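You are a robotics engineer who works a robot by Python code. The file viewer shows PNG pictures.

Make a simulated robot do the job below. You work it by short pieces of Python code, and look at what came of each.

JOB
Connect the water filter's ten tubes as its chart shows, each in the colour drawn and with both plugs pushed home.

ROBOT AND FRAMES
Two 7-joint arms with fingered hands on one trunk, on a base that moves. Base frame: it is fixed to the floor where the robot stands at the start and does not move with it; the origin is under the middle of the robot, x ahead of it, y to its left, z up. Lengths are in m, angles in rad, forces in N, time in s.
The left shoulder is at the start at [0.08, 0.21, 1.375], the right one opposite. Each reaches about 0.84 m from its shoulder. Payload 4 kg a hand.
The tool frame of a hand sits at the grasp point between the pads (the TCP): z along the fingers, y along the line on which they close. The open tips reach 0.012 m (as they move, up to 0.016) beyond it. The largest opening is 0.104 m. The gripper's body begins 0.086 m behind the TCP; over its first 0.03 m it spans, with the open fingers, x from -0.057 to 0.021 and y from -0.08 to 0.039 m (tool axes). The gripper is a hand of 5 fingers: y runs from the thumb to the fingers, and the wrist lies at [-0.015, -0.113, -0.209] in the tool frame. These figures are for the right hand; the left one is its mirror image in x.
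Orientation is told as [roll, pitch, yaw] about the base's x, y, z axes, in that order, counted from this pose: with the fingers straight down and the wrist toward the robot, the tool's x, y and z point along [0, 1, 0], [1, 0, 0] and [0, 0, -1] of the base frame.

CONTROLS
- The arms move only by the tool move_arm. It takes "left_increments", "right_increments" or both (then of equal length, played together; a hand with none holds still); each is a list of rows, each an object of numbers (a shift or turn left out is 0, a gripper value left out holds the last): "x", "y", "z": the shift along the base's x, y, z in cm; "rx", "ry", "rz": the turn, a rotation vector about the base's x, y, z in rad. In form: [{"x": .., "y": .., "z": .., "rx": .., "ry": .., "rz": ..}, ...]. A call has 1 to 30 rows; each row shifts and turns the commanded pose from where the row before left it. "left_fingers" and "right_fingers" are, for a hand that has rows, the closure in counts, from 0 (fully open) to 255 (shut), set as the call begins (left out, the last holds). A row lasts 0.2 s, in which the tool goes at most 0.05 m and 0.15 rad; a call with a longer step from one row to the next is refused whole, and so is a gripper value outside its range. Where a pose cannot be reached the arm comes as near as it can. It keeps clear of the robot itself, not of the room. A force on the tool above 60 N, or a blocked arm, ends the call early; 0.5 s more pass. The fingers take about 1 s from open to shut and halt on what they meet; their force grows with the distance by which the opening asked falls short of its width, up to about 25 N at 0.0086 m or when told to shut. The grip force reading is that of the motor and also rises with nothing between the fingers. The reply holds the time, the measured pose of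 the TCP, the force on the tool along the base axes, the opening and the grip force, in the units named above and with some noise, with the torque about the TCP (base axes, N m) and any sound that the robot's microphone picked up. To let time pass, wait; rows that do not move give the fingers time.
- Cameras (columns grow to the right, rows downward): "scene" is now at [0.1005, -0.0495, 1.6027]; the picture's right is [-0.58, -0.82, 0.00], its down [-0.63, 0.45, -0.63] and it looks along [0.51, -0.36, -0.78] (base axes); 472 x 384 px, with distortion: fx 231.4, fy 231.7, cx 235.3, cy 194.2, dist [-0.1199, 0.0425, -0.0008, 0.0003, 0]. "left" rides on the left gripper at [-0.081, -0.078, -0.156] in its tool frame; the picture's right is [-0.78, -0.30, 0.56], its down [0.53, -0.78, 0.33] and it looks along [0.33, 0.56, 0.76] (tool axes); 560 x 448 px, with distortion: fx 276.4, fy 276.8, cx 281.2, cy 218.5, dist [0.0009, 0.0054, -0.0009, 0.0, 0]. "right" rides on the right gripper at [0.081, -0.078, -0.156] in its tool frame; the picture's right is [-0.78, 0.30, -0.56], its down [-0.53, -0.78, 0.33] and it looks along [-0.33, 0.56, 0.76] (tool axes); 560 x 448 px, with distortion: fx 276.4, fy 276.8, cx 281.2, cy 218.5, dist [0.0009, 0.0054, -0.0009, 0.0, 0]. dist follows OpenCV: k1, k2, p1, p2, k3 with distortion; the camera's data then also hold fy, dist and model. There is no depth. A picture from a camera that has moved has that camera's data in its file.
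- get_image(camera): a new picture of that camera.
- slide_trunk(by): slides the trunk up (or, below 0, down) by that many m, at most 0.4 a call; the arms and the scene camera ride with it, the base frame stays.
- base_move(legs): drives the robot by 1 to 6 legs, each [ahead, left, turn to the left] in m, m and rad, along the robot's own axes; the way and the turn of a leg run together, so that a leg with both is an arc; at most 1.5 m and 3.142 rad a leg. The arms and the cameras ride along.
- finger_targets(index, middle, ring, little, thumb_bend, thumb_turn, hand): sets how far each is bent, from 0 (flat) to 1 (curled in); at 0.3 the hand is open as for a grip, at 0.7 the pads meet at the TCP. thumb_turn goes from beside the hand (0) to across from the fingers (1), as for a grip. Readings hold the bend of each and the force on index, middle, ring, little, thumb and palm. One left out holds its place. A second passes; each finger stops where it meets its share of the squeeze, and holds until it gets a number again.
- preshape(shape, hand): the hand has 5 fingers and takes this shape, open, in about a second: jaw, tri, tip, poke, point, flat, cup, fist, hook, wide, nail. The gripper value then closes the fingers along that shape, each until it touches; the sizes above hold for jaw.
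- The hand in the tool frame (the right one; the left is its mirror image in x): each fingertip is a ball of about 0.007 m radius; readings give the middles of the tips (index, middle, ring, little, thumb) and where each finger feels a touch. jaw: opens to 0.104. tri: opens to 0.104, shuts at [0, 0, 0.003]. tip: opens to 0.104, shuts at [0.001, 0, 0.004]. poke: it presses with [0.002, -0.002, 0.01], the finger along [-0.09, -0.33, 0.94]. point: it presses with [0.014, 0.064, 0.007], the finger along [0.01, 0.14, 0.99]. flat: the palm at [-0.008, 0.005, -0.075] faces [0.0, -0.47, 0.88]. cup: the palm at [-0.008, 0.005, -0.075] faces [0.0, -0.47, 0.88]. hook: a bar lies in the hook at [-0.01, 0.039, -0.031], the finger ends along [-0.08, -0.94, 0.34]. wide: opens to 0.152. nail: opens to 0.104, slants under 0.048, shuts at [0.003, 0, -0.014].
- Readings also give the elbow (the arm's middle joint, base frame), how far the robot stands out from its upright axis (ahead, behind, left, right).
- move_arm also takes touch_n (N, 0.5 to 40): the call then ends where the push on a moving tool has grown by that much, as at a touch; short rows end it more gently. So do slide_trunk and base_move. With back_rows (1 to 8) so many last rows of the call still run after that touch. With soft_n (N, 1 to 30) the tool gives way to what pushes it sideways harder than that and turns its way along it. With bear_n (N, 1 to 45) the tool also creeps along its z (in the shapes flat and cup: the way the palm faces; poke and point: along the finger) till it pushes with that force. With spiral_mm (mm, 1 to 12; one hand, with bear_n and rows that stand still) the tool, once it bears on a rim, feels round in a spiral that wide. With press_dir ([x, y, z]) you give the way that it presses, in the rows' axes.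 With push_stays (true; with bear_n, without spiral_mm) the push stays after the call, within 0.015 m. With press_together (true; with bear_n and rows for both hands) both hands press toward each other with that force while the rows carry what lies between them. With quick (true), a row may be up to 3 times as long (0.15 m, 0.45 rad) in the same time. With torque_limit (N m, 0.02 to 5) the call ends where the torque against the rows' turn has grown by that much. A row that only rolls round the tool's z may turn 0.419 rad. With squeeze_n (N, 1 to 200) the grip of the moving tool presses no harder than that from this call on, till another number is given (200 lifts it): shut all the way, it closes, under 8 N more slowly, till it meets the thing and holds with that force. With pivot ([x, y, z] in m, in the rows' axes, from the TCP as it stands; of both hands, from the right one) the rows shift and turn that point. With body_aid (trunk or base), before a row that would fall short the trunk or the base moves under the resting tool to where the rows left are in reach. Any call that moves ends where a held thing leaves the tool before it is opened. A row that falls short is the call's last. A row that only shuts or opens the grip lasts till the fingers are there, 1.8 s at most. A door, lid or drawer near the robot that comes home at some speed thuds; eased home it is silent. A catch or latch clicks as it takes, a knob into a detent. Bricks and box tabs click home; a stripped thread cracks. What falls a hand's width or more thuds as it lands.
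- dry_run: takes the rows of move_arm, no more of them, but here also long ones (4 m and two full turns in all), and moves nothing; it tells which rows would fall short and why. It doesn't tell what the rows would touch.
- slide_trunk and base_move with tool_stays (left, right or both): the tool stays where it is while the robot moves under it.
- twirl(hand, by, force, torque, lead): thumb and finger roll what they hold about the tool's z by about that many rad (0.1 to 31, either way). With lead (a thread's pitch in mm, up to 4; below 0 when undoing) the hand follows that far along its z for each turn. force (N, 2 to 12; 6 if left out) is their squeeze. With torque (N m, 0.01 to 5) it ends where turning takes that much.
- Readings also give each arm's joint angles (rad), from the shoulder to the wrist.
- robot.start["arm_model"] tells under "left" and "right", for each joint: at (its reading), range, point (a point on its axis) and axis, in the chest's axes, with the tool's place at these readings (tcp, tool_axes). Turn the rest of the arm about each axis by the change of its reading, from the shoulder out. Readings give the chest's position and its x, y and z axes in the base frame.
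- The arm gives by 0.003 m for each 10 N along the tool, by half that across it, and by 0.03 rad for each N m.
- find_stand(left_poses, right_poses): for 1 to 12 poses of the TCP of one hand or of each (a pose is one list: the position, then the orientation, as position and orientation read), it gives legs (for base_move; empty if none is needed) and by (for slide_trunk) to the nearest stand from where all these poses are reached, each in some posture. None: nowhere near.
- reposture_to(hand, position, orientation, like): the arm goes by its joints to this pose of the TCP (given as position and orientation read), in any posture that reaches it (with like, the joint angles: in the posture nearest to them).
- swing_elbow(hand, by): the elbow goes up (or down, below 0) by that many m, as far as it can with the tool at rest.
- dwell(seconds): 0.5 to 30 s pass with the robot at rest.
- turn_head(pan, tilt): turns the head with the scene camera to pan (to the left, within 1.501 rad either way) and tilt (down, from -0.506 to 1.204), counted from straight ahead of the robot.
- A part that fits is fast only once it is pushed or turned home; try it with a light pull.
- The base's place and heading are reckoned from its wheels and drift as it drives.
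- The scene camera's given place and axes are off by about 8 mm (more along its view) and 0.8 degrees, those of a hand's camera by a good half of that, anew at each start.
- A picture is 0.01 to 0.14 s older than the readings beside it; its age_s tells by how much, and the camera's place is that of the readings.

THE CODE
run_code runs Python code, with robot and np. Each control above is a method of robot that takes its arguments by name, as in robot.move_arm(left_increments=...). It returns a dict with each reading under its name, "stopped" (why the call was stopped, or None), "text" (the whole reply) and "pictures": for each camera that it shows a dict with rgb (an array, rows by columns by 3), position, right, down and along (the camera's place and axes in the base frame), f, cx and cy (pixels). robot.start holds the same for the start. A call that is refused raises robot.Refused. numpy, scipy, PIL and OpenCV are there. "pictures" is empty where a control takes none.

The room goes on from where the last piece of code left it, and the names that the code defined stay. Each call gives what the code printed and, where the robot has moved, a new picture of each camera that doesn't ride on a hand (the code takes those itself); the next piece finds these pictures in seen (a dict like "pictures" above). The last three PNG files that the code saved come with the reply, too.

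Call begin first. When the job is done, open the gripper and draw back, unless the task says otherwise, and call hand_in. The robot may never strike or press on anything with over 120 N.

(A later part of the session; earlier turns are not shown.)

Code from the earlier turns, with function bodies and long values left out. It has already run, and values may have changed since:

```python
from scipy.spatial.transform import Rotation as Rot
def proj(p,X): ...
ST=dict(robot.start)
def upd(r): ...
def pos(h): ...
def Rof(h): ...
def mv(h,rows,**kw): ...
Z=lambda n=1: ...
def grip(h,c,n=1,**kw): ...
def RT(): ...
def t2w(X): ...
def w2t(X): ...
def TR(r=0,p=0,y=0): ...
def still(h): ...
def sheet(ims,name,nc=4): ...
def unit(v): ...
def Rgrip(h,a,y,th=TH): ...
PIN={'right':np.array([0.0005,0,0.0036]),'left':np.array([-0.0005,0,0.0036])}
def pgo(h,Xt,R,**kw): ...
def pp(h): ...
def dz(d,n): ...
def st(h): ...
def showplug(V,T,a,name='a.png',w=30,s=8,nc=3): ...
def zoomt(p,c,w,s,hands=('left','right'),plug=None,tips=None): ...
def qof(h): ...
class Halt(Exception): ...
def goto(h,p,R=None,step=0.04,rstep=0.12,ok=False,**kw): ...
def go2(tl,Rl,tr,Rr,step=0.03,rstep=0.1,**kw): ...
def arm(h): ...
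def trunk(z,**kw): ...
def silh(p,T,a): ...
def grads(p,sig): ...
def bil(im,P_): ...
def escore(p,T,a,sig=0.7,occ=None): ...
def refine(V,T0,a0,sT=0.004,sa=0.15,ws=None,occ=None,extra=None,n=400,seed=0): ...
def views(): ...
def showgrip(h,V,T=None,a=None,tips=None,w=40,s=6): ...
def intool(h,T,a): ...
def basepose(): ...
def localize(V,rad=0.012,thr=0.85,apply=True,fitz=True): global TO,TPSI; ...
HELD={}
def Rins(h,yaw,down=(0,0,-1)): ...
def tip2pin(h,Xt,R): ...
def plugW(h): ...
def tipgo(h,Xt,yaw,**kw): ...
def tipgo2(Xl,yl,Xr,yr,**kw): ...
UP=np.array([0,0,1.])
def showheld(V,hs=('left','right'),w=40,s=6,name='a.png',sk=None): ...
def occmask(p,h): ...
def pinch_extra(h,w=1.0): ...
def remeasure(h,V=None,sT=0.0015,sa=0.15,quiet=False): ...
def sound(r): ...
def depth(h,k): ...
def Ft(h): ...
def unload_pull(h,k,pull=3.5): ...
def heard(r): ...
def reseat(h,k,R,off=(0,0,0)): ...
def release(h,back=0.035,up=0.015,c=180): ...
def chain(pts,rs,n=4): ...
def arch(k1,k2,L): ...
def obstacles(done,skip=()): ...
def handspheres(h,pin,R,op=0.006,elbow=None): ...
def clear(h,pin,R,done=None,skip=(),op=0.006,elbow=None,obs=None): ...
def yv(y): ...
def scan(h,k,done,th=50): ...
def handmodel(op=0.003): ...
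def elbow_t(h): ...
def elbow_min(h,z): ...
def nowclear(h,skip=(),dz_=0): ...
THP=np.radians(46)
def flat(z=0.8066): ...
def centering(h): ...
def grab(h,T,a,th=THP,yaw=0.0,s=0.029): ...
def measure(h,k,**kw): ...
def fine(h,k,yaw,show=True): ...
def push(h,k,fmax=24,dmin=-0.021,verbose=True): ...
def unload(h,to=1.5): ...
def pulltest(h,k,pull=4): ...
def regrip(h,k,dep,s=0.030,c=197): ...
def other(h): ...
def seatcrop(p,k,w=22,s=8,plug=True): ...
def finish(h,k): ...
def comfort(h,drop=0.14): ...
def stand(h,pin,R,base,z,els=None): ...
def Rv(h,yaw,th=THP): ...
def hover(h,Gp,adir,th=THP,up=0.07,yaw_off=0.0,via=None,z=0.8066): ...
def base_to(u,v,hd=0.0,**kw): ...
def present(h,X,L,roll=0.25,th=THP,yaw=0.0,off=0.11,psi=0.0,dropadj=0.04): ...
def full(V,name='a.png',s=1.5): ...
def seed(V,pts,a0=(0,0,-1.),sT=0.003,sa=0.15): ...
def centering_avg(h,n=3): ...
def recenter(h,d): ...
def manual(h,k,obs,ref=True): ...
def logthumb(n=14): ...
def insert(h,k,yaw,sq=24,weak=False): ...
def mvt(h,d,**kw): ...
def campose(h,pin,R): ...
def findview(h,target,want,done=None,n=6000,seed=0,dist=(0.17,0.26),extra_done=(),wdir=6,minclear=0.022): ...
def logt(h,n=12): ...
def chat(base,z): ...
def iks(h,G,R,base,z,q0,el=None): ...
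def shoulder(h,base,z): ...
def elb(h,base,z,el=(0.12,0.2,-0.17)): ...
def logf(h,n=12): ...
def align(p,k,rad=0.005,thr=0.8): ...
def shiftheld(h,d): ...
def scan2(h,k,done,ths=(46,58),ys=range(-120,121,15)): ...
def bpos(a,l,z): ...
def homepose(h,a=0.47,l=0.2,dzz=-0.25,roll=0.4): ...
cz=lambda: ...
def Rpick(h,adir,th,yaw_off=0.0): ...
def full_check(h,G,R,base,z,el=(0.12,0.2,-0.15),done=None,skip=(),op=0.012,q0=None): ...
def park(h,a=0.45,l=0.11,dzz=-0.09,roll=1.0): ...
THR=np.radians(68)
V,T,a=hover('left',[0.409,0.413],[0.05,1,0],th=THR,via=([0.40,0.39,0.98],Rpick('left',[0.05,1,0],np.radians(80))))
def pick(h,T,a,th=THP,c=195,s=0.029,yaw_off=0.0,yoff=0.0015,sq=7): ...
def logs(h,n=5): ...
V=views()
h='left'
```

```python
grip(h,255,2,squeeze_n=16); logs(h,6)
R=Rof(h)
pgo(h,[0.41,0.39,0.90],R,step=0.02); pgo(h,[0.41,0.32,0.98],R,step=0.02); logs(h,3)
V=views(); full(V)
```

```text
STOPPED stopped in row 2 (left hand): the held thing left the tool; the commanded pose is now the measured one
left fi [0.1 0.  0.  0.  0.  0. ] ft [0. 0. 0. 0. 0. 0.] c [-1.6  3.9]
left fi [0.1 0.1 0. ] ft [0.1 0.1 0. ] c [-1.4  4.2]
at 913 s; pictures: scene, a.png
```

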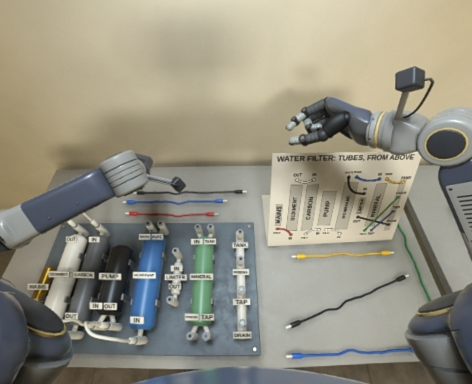

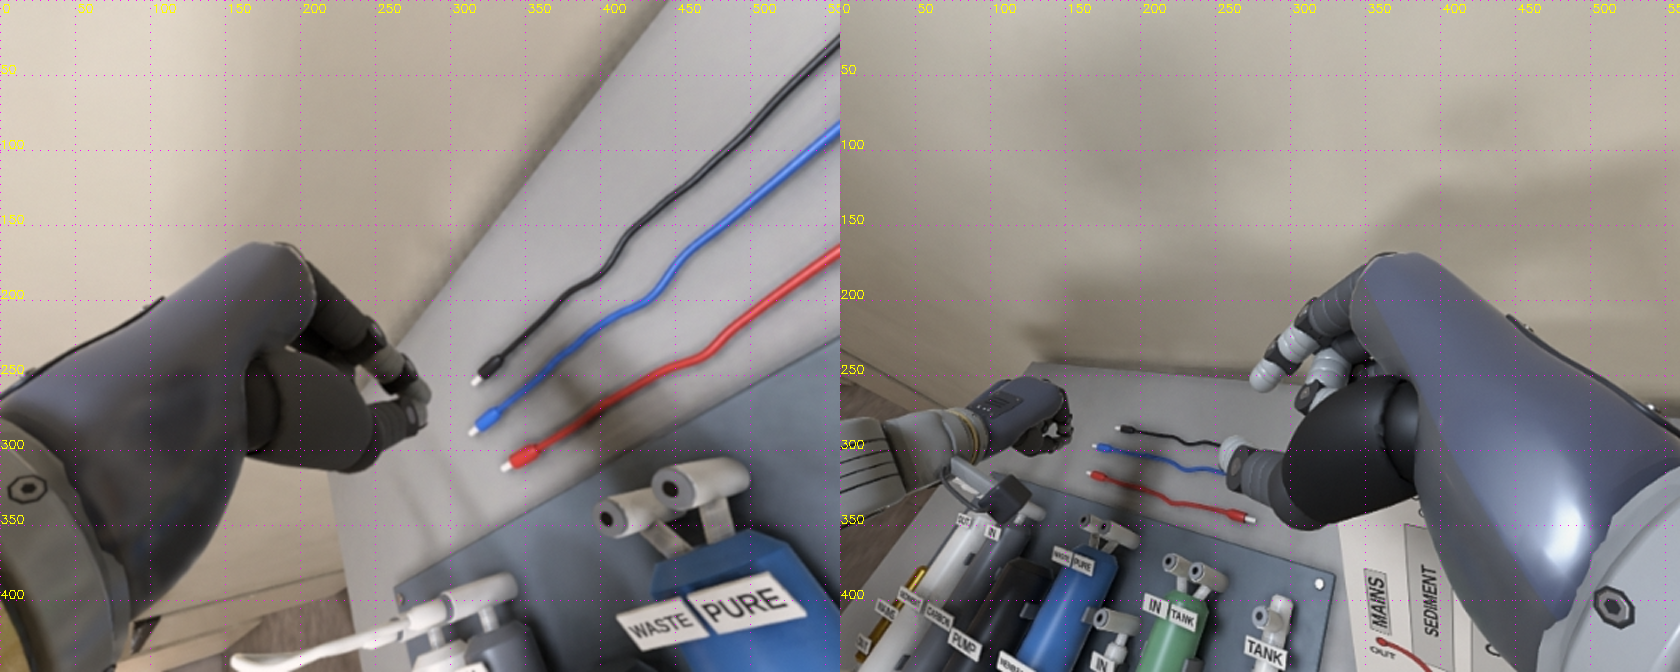

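```python
upd(robot.preshape(shape='nail',hand='left')); 
for c in (170,190,205):
    grip(h,c,2,squeeze_n=5); print(c,ST['left_finger_gap'],ST['left_fingertips'])
V,T,a=hover('left',[0.409,0.413],[0.05,1,0],th=np.radians(90),up=0.06)
```

```text
170 0.0355 [[-0.0021, 0.0241, -0.0143], [0.009, -0.0046, -0.0468], [0.0248, -0.0069, -0.0546], [0.0371, -0.0087, -0.0618], [-0.0028, -0.0258, -0.0143]]
190 0.0272 [[-0.0027, 0.0203, -0.0136], [0.009, -0.0046, -0.0468], [0.0245, -0.0078, -0.0569], [0.036, -0.0077, -0.0621], [-0.0025, -0.0218, -0.0148]]
205 0.0196 [[-0.0025, 0.0166, -0.0129], [0.0087, -0.0034, -0.0481], [0.0248, -0.007, -0.0551], [0.0357, -0.0082, -0.0608], [-0.0028, -0.0182, -0.0152]]
clear (0.01, 'wrist', 'arch sedOUT')
left q [ 1.428  1.155 -1.955  1.593  0.84  -0.623  0.452] sh [0.0091 0.2677 1.2893] el [0.0299 0.5448 1.1746] wr [0.295  0.4365 1.0827]
now (0.011, 'wrist', 'arch sedOUT')
refine [0.4168 0.4399 0.8066] [0.0669 0.9978 0.0007] [np.float64(0.57)]
at 920 s; pictures: scene, a.png
```

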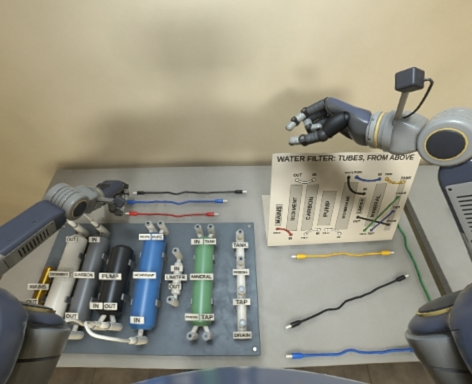

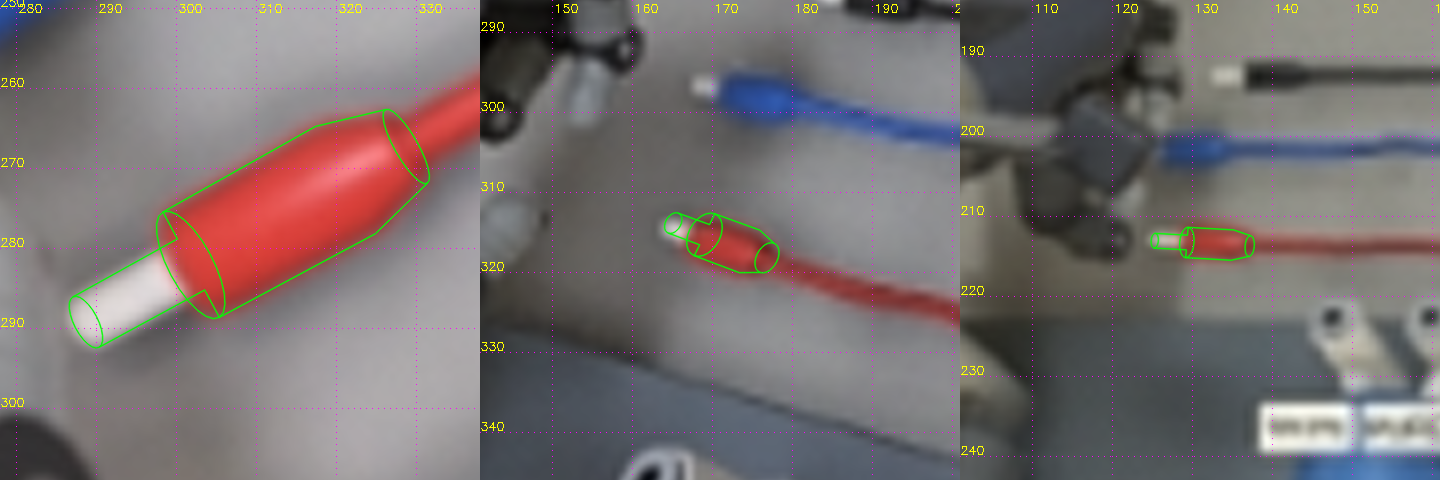

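```python
PINN={'left':np.array([-0.0026,-0.0007,-0.014]),'right':np.array([0.0026,-0.0007,-0.014])}
def npp(h): return w2t(pos(h)+Rof(h)@PINN[h])
def ngo(h,G,R,**kw): return goto(h,t2w(G)-R@PINN[h],R,**kw)
def pickn(h,T,a,th=np.radians(78),s=0.029,c=192,yaw_off=0.0):
    at=a@RT(); at[2]=0; R=Rpick(h,at,th,yaw_off); G=w2t(T-a*s)
    print('clear',clear(h,w2t(t2w([G[0],G[1],0.8075])-R@PINN[h]+R@PIN[h]),R,op=0.012))
    grip(h,c,1,squeeze_n=5)
    ngo(h,[G[0],G[1],0.835],R,step=0.02); ngo(h,[G[0],G[1],0.814],R,step=0.006)
    r=mv(h,dz(-0.0005,26),touch_n=2.0); print('touch z',npp(h)[2])
    if not r['stopped']: raise Halt('no table')
    if npp(h)[2]>0.8125: raise Halt('high touch')
    r=mv(h,Z(1),**{h+'_fingers':255},squeeze_n=5,bear_n=3,press_dir=[0,0,-1]); st(h)
    mv(h,dz(0.005,3)); st(h)
    if min(ST[h+'_finger forces'][0],ST[h+'_finger forces'][4])<1: raise Halt('no grip')
    s_=1 if h=='right' else -1
    at=np.array([-s_*np.sin(th),0,np.cos(th)]); HELD[h]=(PINN[h]+at*s,at)
pickn('left',T,a,th=np.radians(76)); logs('left',8)
V=views(); sheet(showgrip('left',V[:2],*plugW('left'),w=45),'a.png',2)
```

```text
clear (0.019, 'curl', 'table')
STOPPED stopped in row 5 (left hand): the force on the tool changed by as much as was asked; the commanded pose now lies on the row's line, as far along as the tool got
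touch z 0.8137612181277298
Traceback (most recent call last):
  File "code167", line 17, in <module>
    pickn('left',T,a,th=np.radians(76)); logs('left',8)
    ~~~~~^^^^^^^^^^^^^^^^^^^^^^^^^^^^^^
  File "code167", line 11, in pickn
    if npp(h)[2]>0.8125: raise Halt('high touch')
                         ^^^^^^^^^^^^^^^^^^^^^^^^
Halt: high touch
at 925 s; pictures: scene
```

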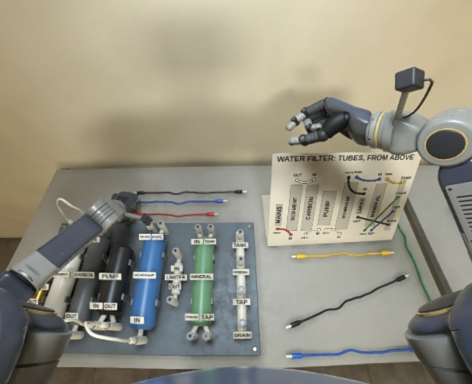

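```python
st('left'); V=views(); C=t2w(npp('left'))
sheet([zoomt(p,proj(p,C)[0],50,7,hands=('left',),plug=(T,a)) for p in V[:2]],'a.png',2)
```

```text
left pp [0.4139 0.4179 0.7972] F [0.1, -0.2, 0.2] gap 0.0263 gf 0.1 ff [0.0, 0.0, 0.1, 0.0, 0.5, 0.0] tips [-0.0029, 0.0202, -0.0127] [-0.002, -0.0218, -0.0149] [('left_touch', [None, None, None, None, [-0.0023, -0.0386, -0.0111]])]
at 925 s; pictures: a.png
```

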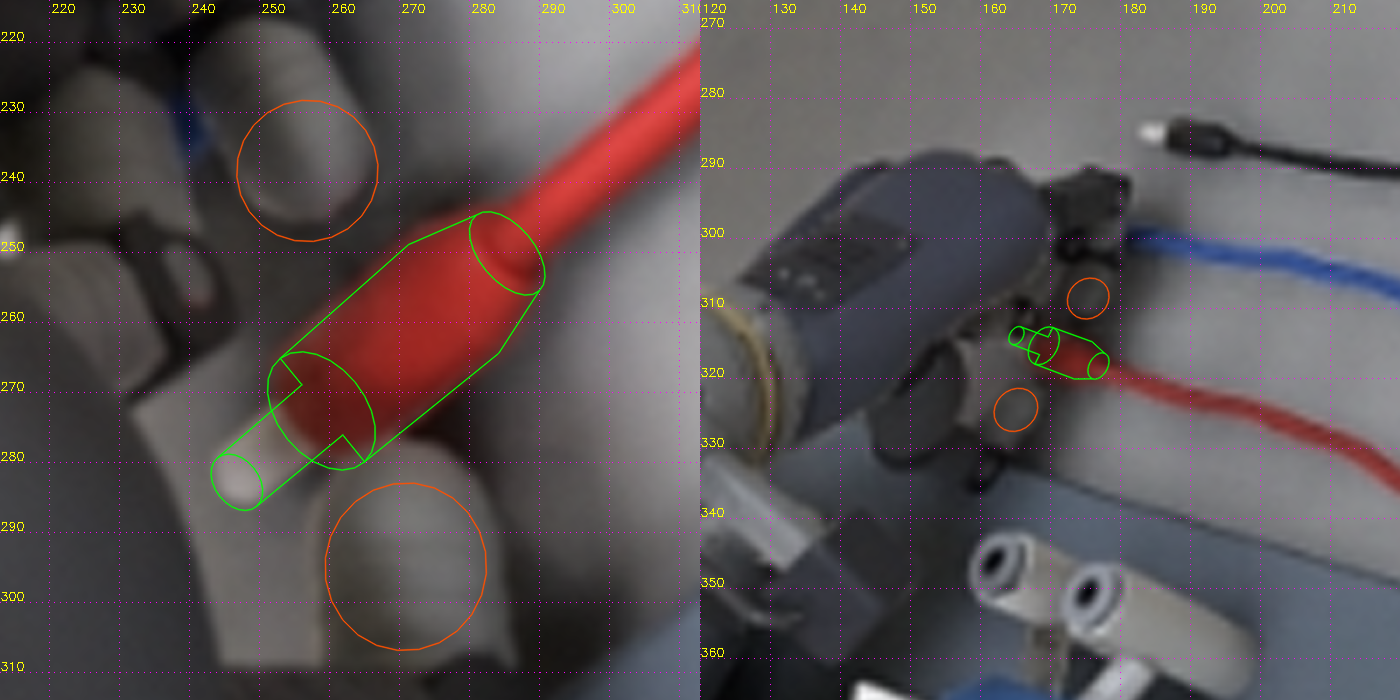

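```python
mv(h,dz(0.002,1)); grip(h,205,1,squeeze_n=5); mvt(h,[0.003,0,0]); mvt(h,[0.003,0,0])
r=mv(h,dz(-0.0005,24),touch_n=2.0); print('touch z',npp(h)); st(h)
V=views(); C=t2w(npp('left'))
sheet([zoomt(p,proj(p,C)[0],50,7,hands=('left',),plug=(T,a)) for p in V[:2]],'a.png',2)
```

```text
STOPPED stopped in row 11 (left hand): the force on the tool changed by as much as was asked; the commanded pose now lies on the row's line, as far along as the tool got
touch z [0.4183 0.4108 0.8114]
left pp [0.4194 0.417  0.7948] F [0.1, -0.1, 0.2] gap 0.0202 gf 0.1 ff [0.0, 0.0, 0.1, 0.0, 0.9, 0.0] tips [-0.0035, 0.0175, -0.0132] [-0.0031, -0.0179, -0.0149] [('left_touch', [None, None, None, None, [-0.0021, -0.0453, -0.013]])]
at 930 s; pictures: scene, a.png
```

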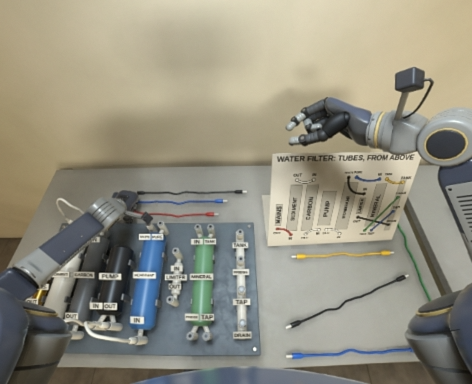

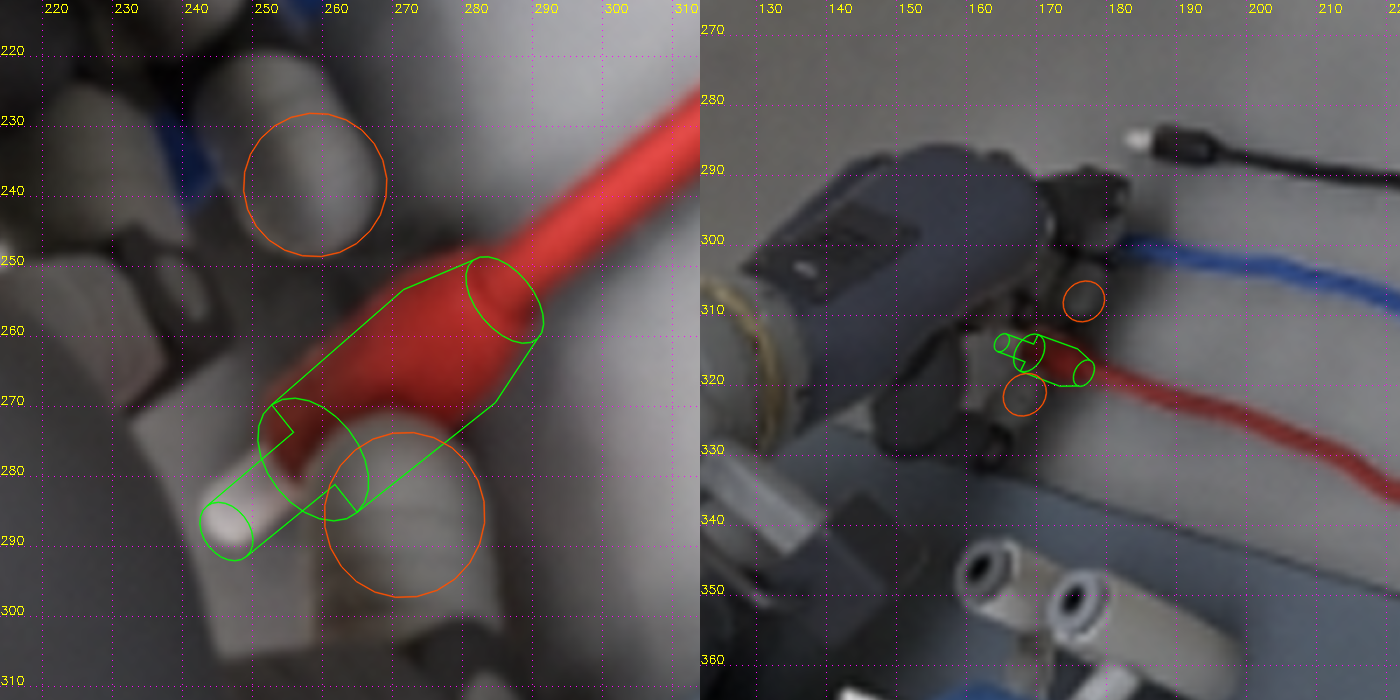

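```python
r=mv(h,Z(1),left_fingers=255,squeeze_n=5,bear_n=3,press_dir=[0,0,-1]); print(npp(h)); st(h)
mv(h,dz(0.005,3)); st(h); logs(h,5)
V=views(); C=t2w(npp('left'))
sheet([zoomt(p,proj(p,C)[0],50,7,hands=('left',)) for p in V[:2]],'a.png',2)
```

```text
[0.4192 0.4113 0.8099]
left pp [0.4203 0.4174 0.7933] F [0.1, 0.1, 2.0] gap 0.008 gf 5.1 ff [4.8, 0.1, 0.0, 0.0, 5.5, 0.0] tips [-0.0025, 0.0103, -0.0144] [-0.003, -0.0131, -0.0146] [('left_touch', [[-0.0018, 0.0051, -0.0095], None, None, None, [-0.0016, -0.0079, -0.0109]])]
left pp [0.4205 0.4175 0.8076] F [-0.1, 0.3, 0.3] gap 0.0075 gf 5.3 ff [4.0, 0.1, 0.0, 0.0, 3.9, 0.1] tips [-0.0034, 0.0099, -0.0131] [-0.0034, -0.0138, -0.0149] [('left_touch', [[-0.0011, 0.0048, -0.0095], None, None, None, [-0.0014, -0.0081, -0.0111]])]
left fi [3.9 3.9 3.9 4.  3.9] ft [3.9 3.8 3.8 3.8 3.8] c [3.7 6.8]
at 934 s; pictures: scene, a.png
```

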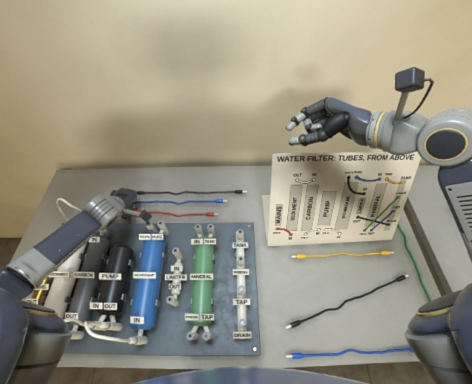

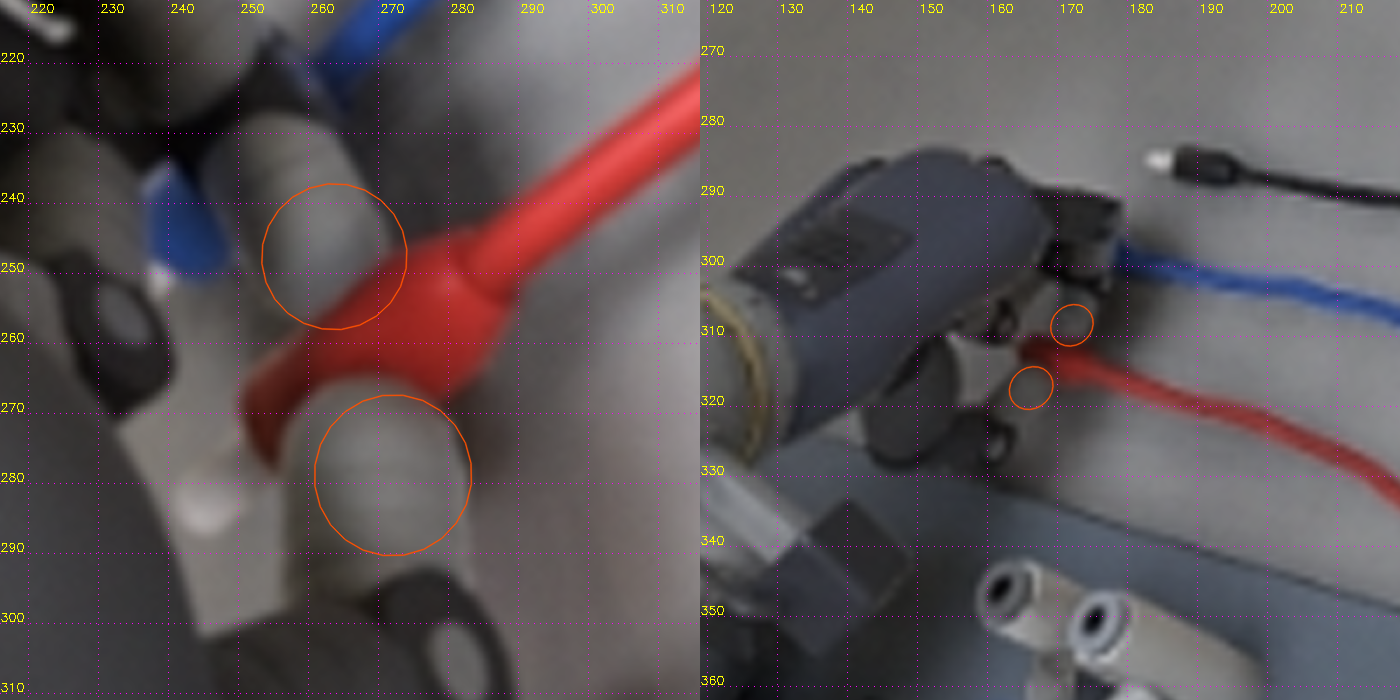

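```python
s_=-1; th=np.radians(76); at=np.array([np.sin(th),0,np.cos(th)]); HELD[h]=(np.array([-0.0013,-0.0016,-0.010])+at*0.029,at)
R=Rof(h)
ngo(h,[0.42,0.39,0.90],R,step=0.025); ngo(h,[0.42,0.31,1.0],R,step=0.025); logs(h,2)
trunk(1.45); logs(h,3); print(npp(h))
V=views(); full(V)
```

```text
left fi [3.1 3.1] ft [3.2 3.5] c [ 8.  10.3]
left fi [2.4 2.4 2.4] ft [2.6 2.7 2.7] c [ 9.4 10.1]
[0.4193 0.3088 1.1601]
at 942 s; pictures: scene, a.png
```

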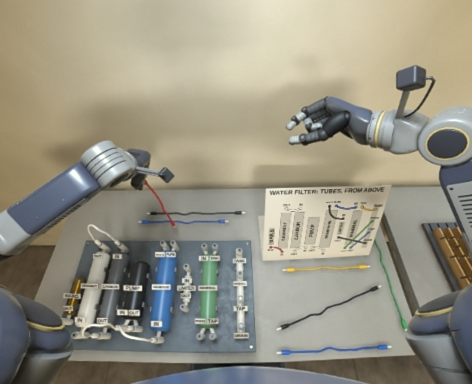

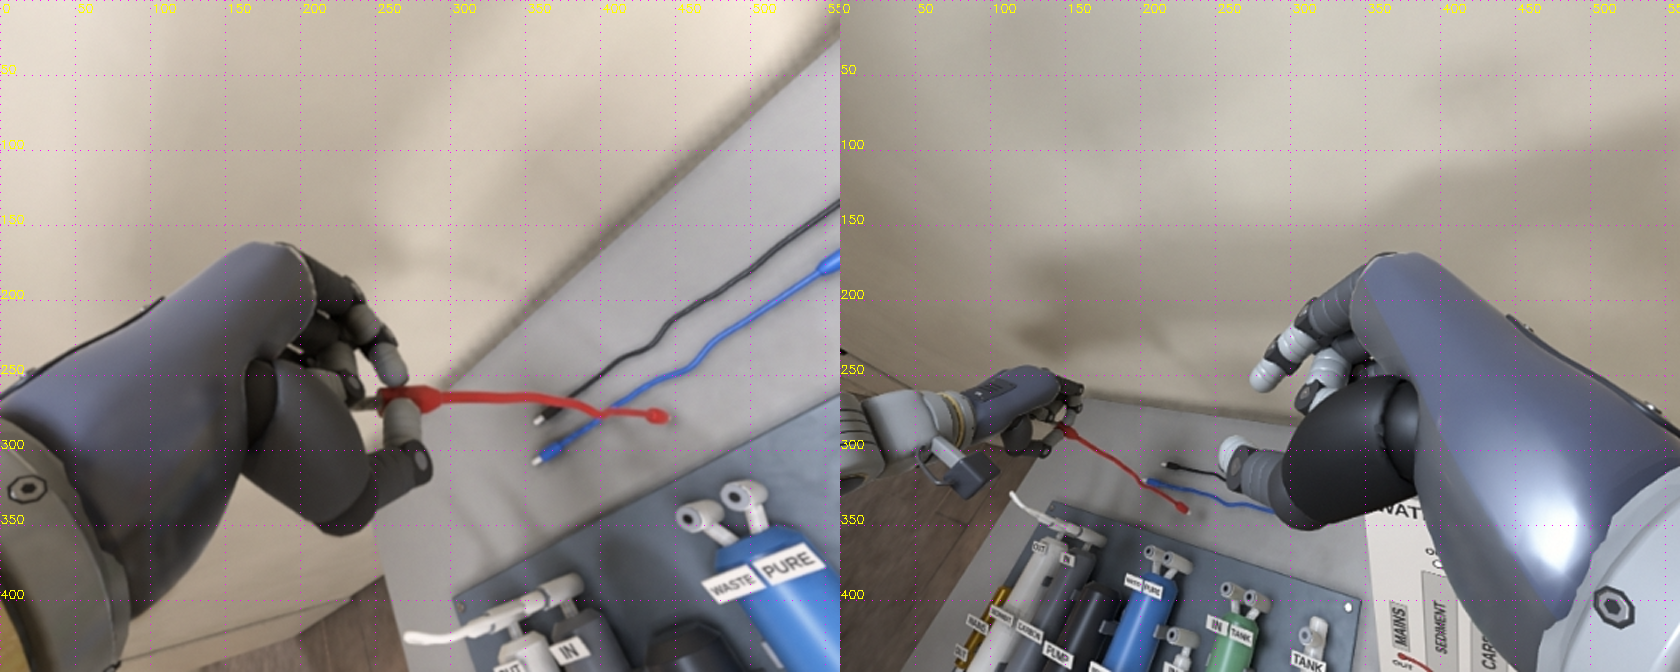

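```python
print(ST['left_touch'],ST['left_fingertips'],ST['left_finger_gap'])
T,a=seed(V,{0:(437,277),1:(228,339),2:(173,224)})
sheet([zoomt(V[0],(272,265),35,9,hands=('left',)),zoomt(V[1],(148,288),35,9,hands=('left',))],'b.png',2)
```

```text
[[0.0013, 0.0038, -0.008], None, None, None, [0.0026, -0.0075, -0.0096]] [[-0.0042, 0.0083, -0.0137], [0.008, -0.0042, -0.054], [0.0249, -0.0056, -0.0629], [0.0367, -0.007, -0.0671], [-0.0021, -0.0132, -0.0146]] 0.0071
[0.4177 0.293  0.8739] [0.0023 0.0014 0.002 ]
refine [0.4215 0.2978 0.8501] [ 0.1168  0.1385 -0.9834] [np.float64(0.56), np.float64(0.51), np.float64(0.5)]
at 942 s; pictures: a.png, b.png
```

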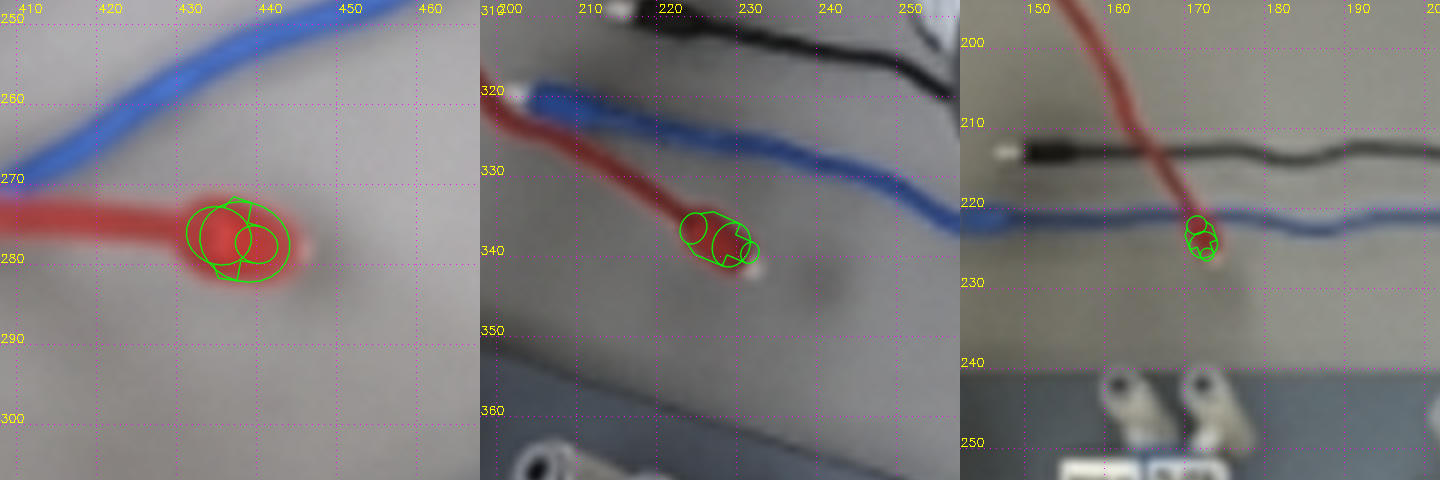

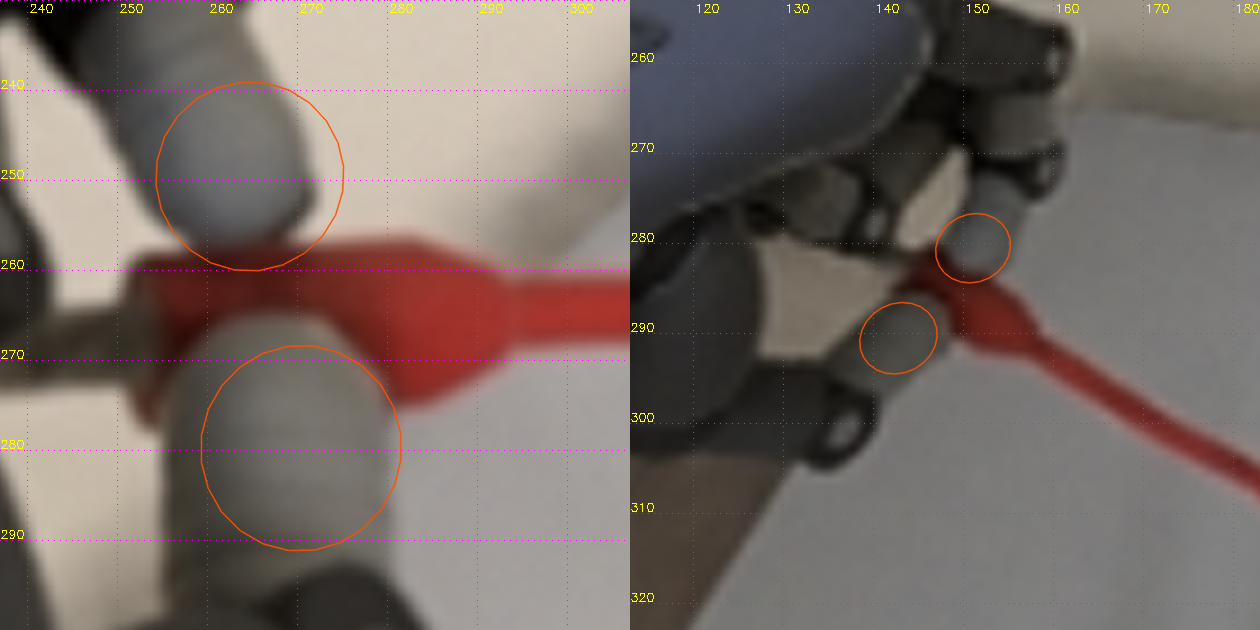

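```python
THG=np.radians(58)
grip('right',165,1,squeeze_n=4)
Gp=w2t(T-a*0.029)+[0,0,0.11]; Rr=Rv('right',0.0,THG); b=unit((Rr[:,2]@RT())*[1,1,0])
go2(pp('left')+[0,0,0.11],Rof('left'),Gp-b*0.06+[0,0,0.012],Rr,step=0.04,rstep=0.12)
upd(robot.dwell(seconds=0.6)); logs('left',1); arm('right')
V=views(); T,a=refine(V,T+[0,0,0.11],a,sT=0.006,sa=0.12,n=800); showplug(V,T,a,w=40,s=6)
```

```text
left fi [2.2] ft [2.2] c [8.7 9.4]
right q [ 0.077  0.401 -1.068  1.056  0.365 -0.141  1.215] sh [ 0.0105 -0.1518  1.4516] el [ 0.1169 -0.1779  1.1716] wr [0.3054 0.0458 1.1021]
refine [0.4192 0.2939 0.9667] [ 0.0323  0.0758 -0.9966] [np.float64(0.52), np.float64(0.53), np.float64(0.45)]
at 948 s; pictures: scene, a.png
```

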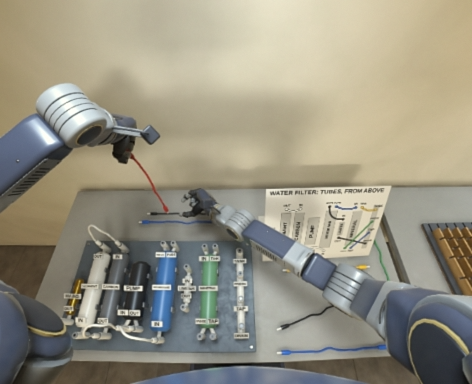

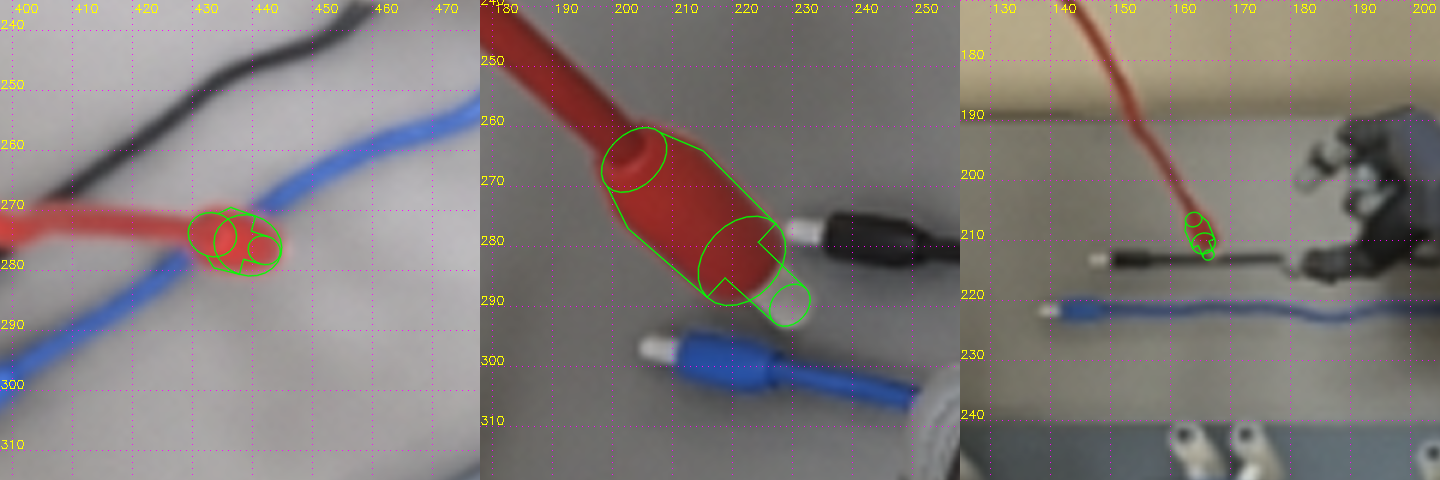

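```python
V=grab('right',T,a,th=THG,yaw=0.0); grip('right',255,1,squeeze_n=6); logs('right',4); logs('left',1); arm('right')
```

```text
refine [0.417  0.2955 0.9644] [ 0.016   0.0712 -0.9973] [np.float64(0.53), np.float64(0.49), np.float64(0.48)]
adj [-0.0024  0.0019 -0.0019]
right pp [0.4184 0.2926 0.9943] F [0.0, 0.4, -0.8] gap 0.0091 gf 3.8 ff [3.8, 0.0, 0.0, 0.0, 4.0, 0.1] tips [0.0008, 0.0104, 0.0042] [-0.0001, -0.0133, 0.003] [('right_touch', [[0.0007, 0.0058, 0.0035], None, None, None, [-0.0001, -0.0069, 0.0036]])]
centering [-0.0001  0.     -0.0001]
right fi [6.4 6.4 6.4 6.4] ft [6.4 6.3 6.4 6.4] c [-0.4  0.1]
left fi [2.9] ft [3.] c [ 8.7 11.5]
right q [-0.405  0.431 -0.585  0.806  0.316  0.033  1.176] sh [ 0.0106 -0.1514  1.4517] el [ 0.116  -0.1187  1.172 ] wr [0.3001 0.0988 1.0761]
at 960 s; pictures: scene, a.png
```

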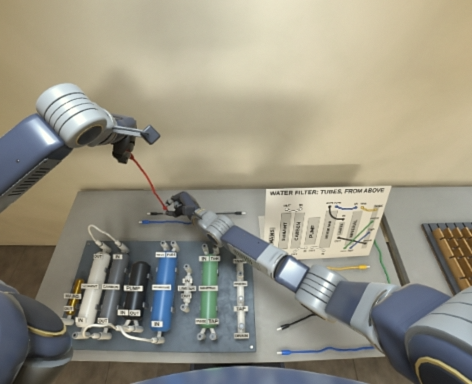

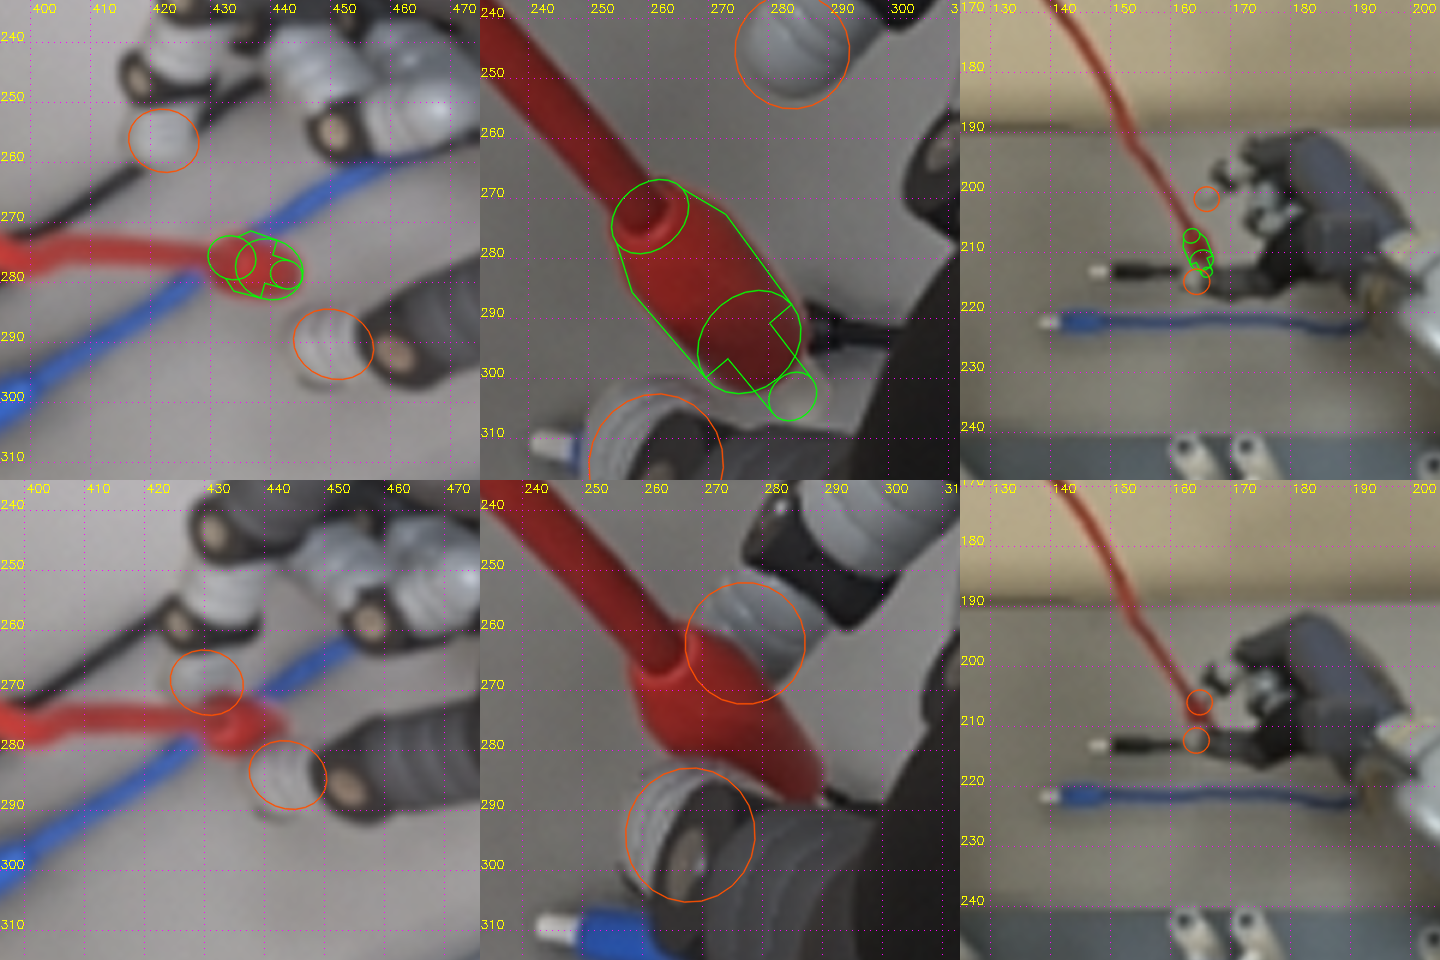

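```python
grip('right',255,1,squeeze_n=9)
def go2s(*a,**k):
    try: go2(*a,**k)
    except Halt as e:
        if 'left the tool' in str(e): print('slip:',e); go2(*a,**k)
        else: raise
go2s([0.40,0.32,1.22],TR(-0.3,0,0),[0.40,0.12,1.16],TR(0.55,0,0),step=0.025,rstep=0.08); arm('right'); arm('left')
comfort('right',0.12)
go2s([0.39,0.18,1.07],Rv('left',0,THG),[0.39,0.04,1.27],TR(-0.1,0,0),step=0.025,rstep=0.08); arm('right'); arm('left'); logs('right',2); logs('left',1)
grip('left',150,2,squeeze_n=4)
pgo('left',[0.39,0.25,1.05],Rof('left'),step=0.02); upd(robot.preshape(shape='tip',hand='left')); grip('left',165,1,squeeze_n=4)
upd(robot.dwell(seconds=1.5)); logs('right',2); V=views(); full(V)
```

```text
right q [ 0.084  0.365 -0.703  1.836  0.18  -1.279  0.906] sh [ 0.0098 -0.1505  1.45  ] el [ 0.1011 -0.1716  1.1644] wr [ 0.2834 -0.0019  1.3329]
left q [ 1.368  1.04  -1.302  1.944  1.114 -1.272  0.503] sh [0.0093 0.2695 1.4492] el [0.0416 0.5239 1.2922] wr [0.2839 0.3993 1.4195]
right q [ 0.283  1.649 -1.496  1.836  1.019 -1.684  1.471] sh [ 0.0097 -0.1521  1.4502] el [ 0.2915 -0.2543  1.4721] wr [0.2749 0.0456 1.4852]
left q [ 1.719  0.367 -1.723  1.557  1.422 -0.904 -0.08 ] sh [0.0091 0.268  1.4496] el [-0.0269  0.3739  1.1706] wr [0.2738 0.3704 1.1689]
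right fi [9.  9.1] ft [9.2 9.1] c [-1.6  0.6]
left fi [4.3] ft [4.4] c [ 7.9 12.4]
right fi [8.8 8.7] ft [8.7 8.6] c [ 0.2 -0. ]
at 978 s; pictures: scene, a.png
```

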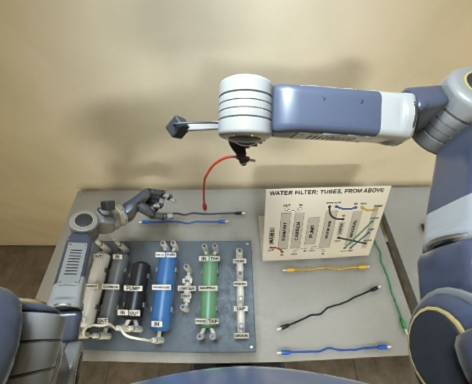

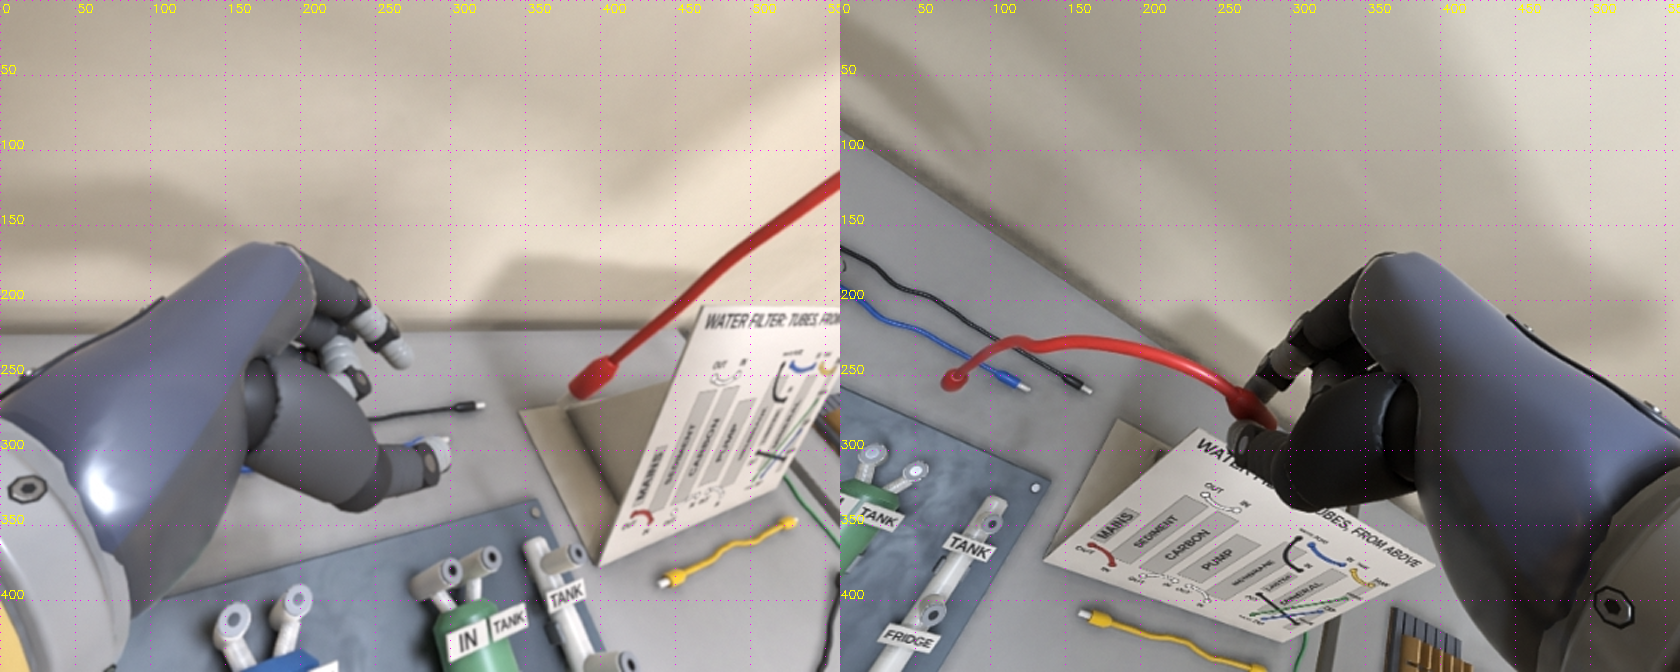

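```python
comfort('left',0.17); arm('left'); V=views()
T,a=seed(V,{0:(394,251),1:(76,252),2:(205,208)},sT=0.004)
```

```text
left q [ 1.487  0.934 -2.035  1.393  2.435 -0.564 -0.567] sh [0.0108 0.2687 1.451 ] el [0.0132 0.5154 1.2793] wr [0.2751 0.4406 1.1518]
[0.3842 0.1475 1.0644] [0.0019 0.0018 0.0032]
refine [0.3841 0.1494 1.0389] [-0.0183  0.017  -0.9997] [np.float64(0.51), np.float64(0.57), np.float64(0.56)]
at 979 s; pictures: scene, a.png
```

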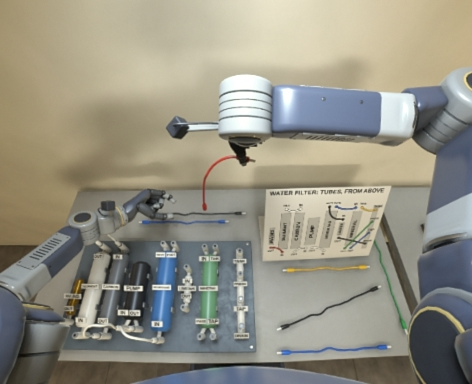

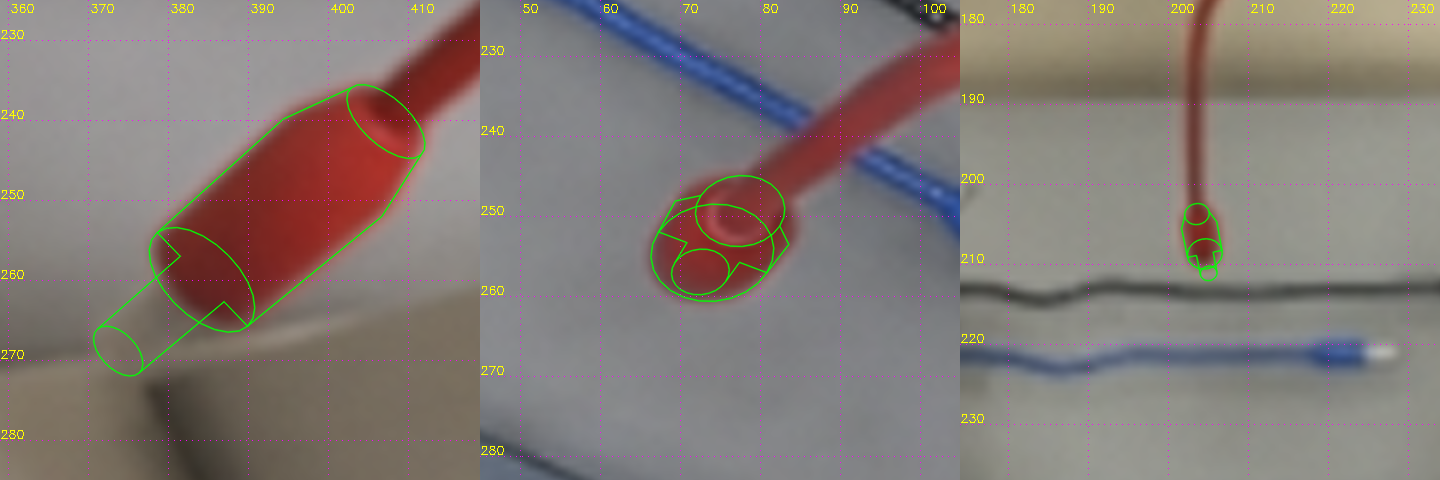

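```python
upd(robot.swing_elbow(hand='left',by=-0.06)); arm('left')
V=grab('left',T,a,th=THG,yaw=0.0); grip('left',255,1,squeeze_n=6); grip('right',255,1,squeeze_n=6); logs('left',4); logs('right',2); arm('left')
```

```text
left q [ 1.613  0.689 -1.808  1.395  1.934 -0.777 -0.326] sh [0.0089 0.2689 1.4505] el [-0.019   0.4619  1.2217] wr [0.2727 0.441  1.1516]
refine [0.3846 0.1501 1.0374] [-0.0084  0.0315 -0.9995] [np.float64(0.53), np.float64(0.55), np.float64(0.56)]
adj [-0.0002 -0.0003 -0.0009]
left pp [0.3871 0.1499 1.0664] F [-0.1, 0.2, 0.6] gap 0.0052 gf 3.5 ff [4.5, 0.0, 0.0, 0.0, 4.5, 0.1] tips [-0.0008, 0.0113, 0.0047] [-0.0001, -0.0112, 0.0044] [('left_touch', [[-0.001, 0.0068, 0.0047], None, None, None, [-0.0015, -0.005, 0.0043]])]
centering [-0.0015  0.     -0.0001]
left fi [6.3 6.2 6.2 6.2] ft [6.2 6.2 6.2 6.2] c [ 0.4 -0.3]
right fi [6.2 6.2] ft [6.2 6.2] c [-1.  -0.7]
left q [ 1.48   0.71  -1.977  1.599  1.66  -0.449  0.072] sh [0.0092 0.2682 1.4507] el [0.0089 0.4701 1.228 ] wr [0.2731 0.3376 1.1725]
at 990 s; pictures: scene, a.png
```

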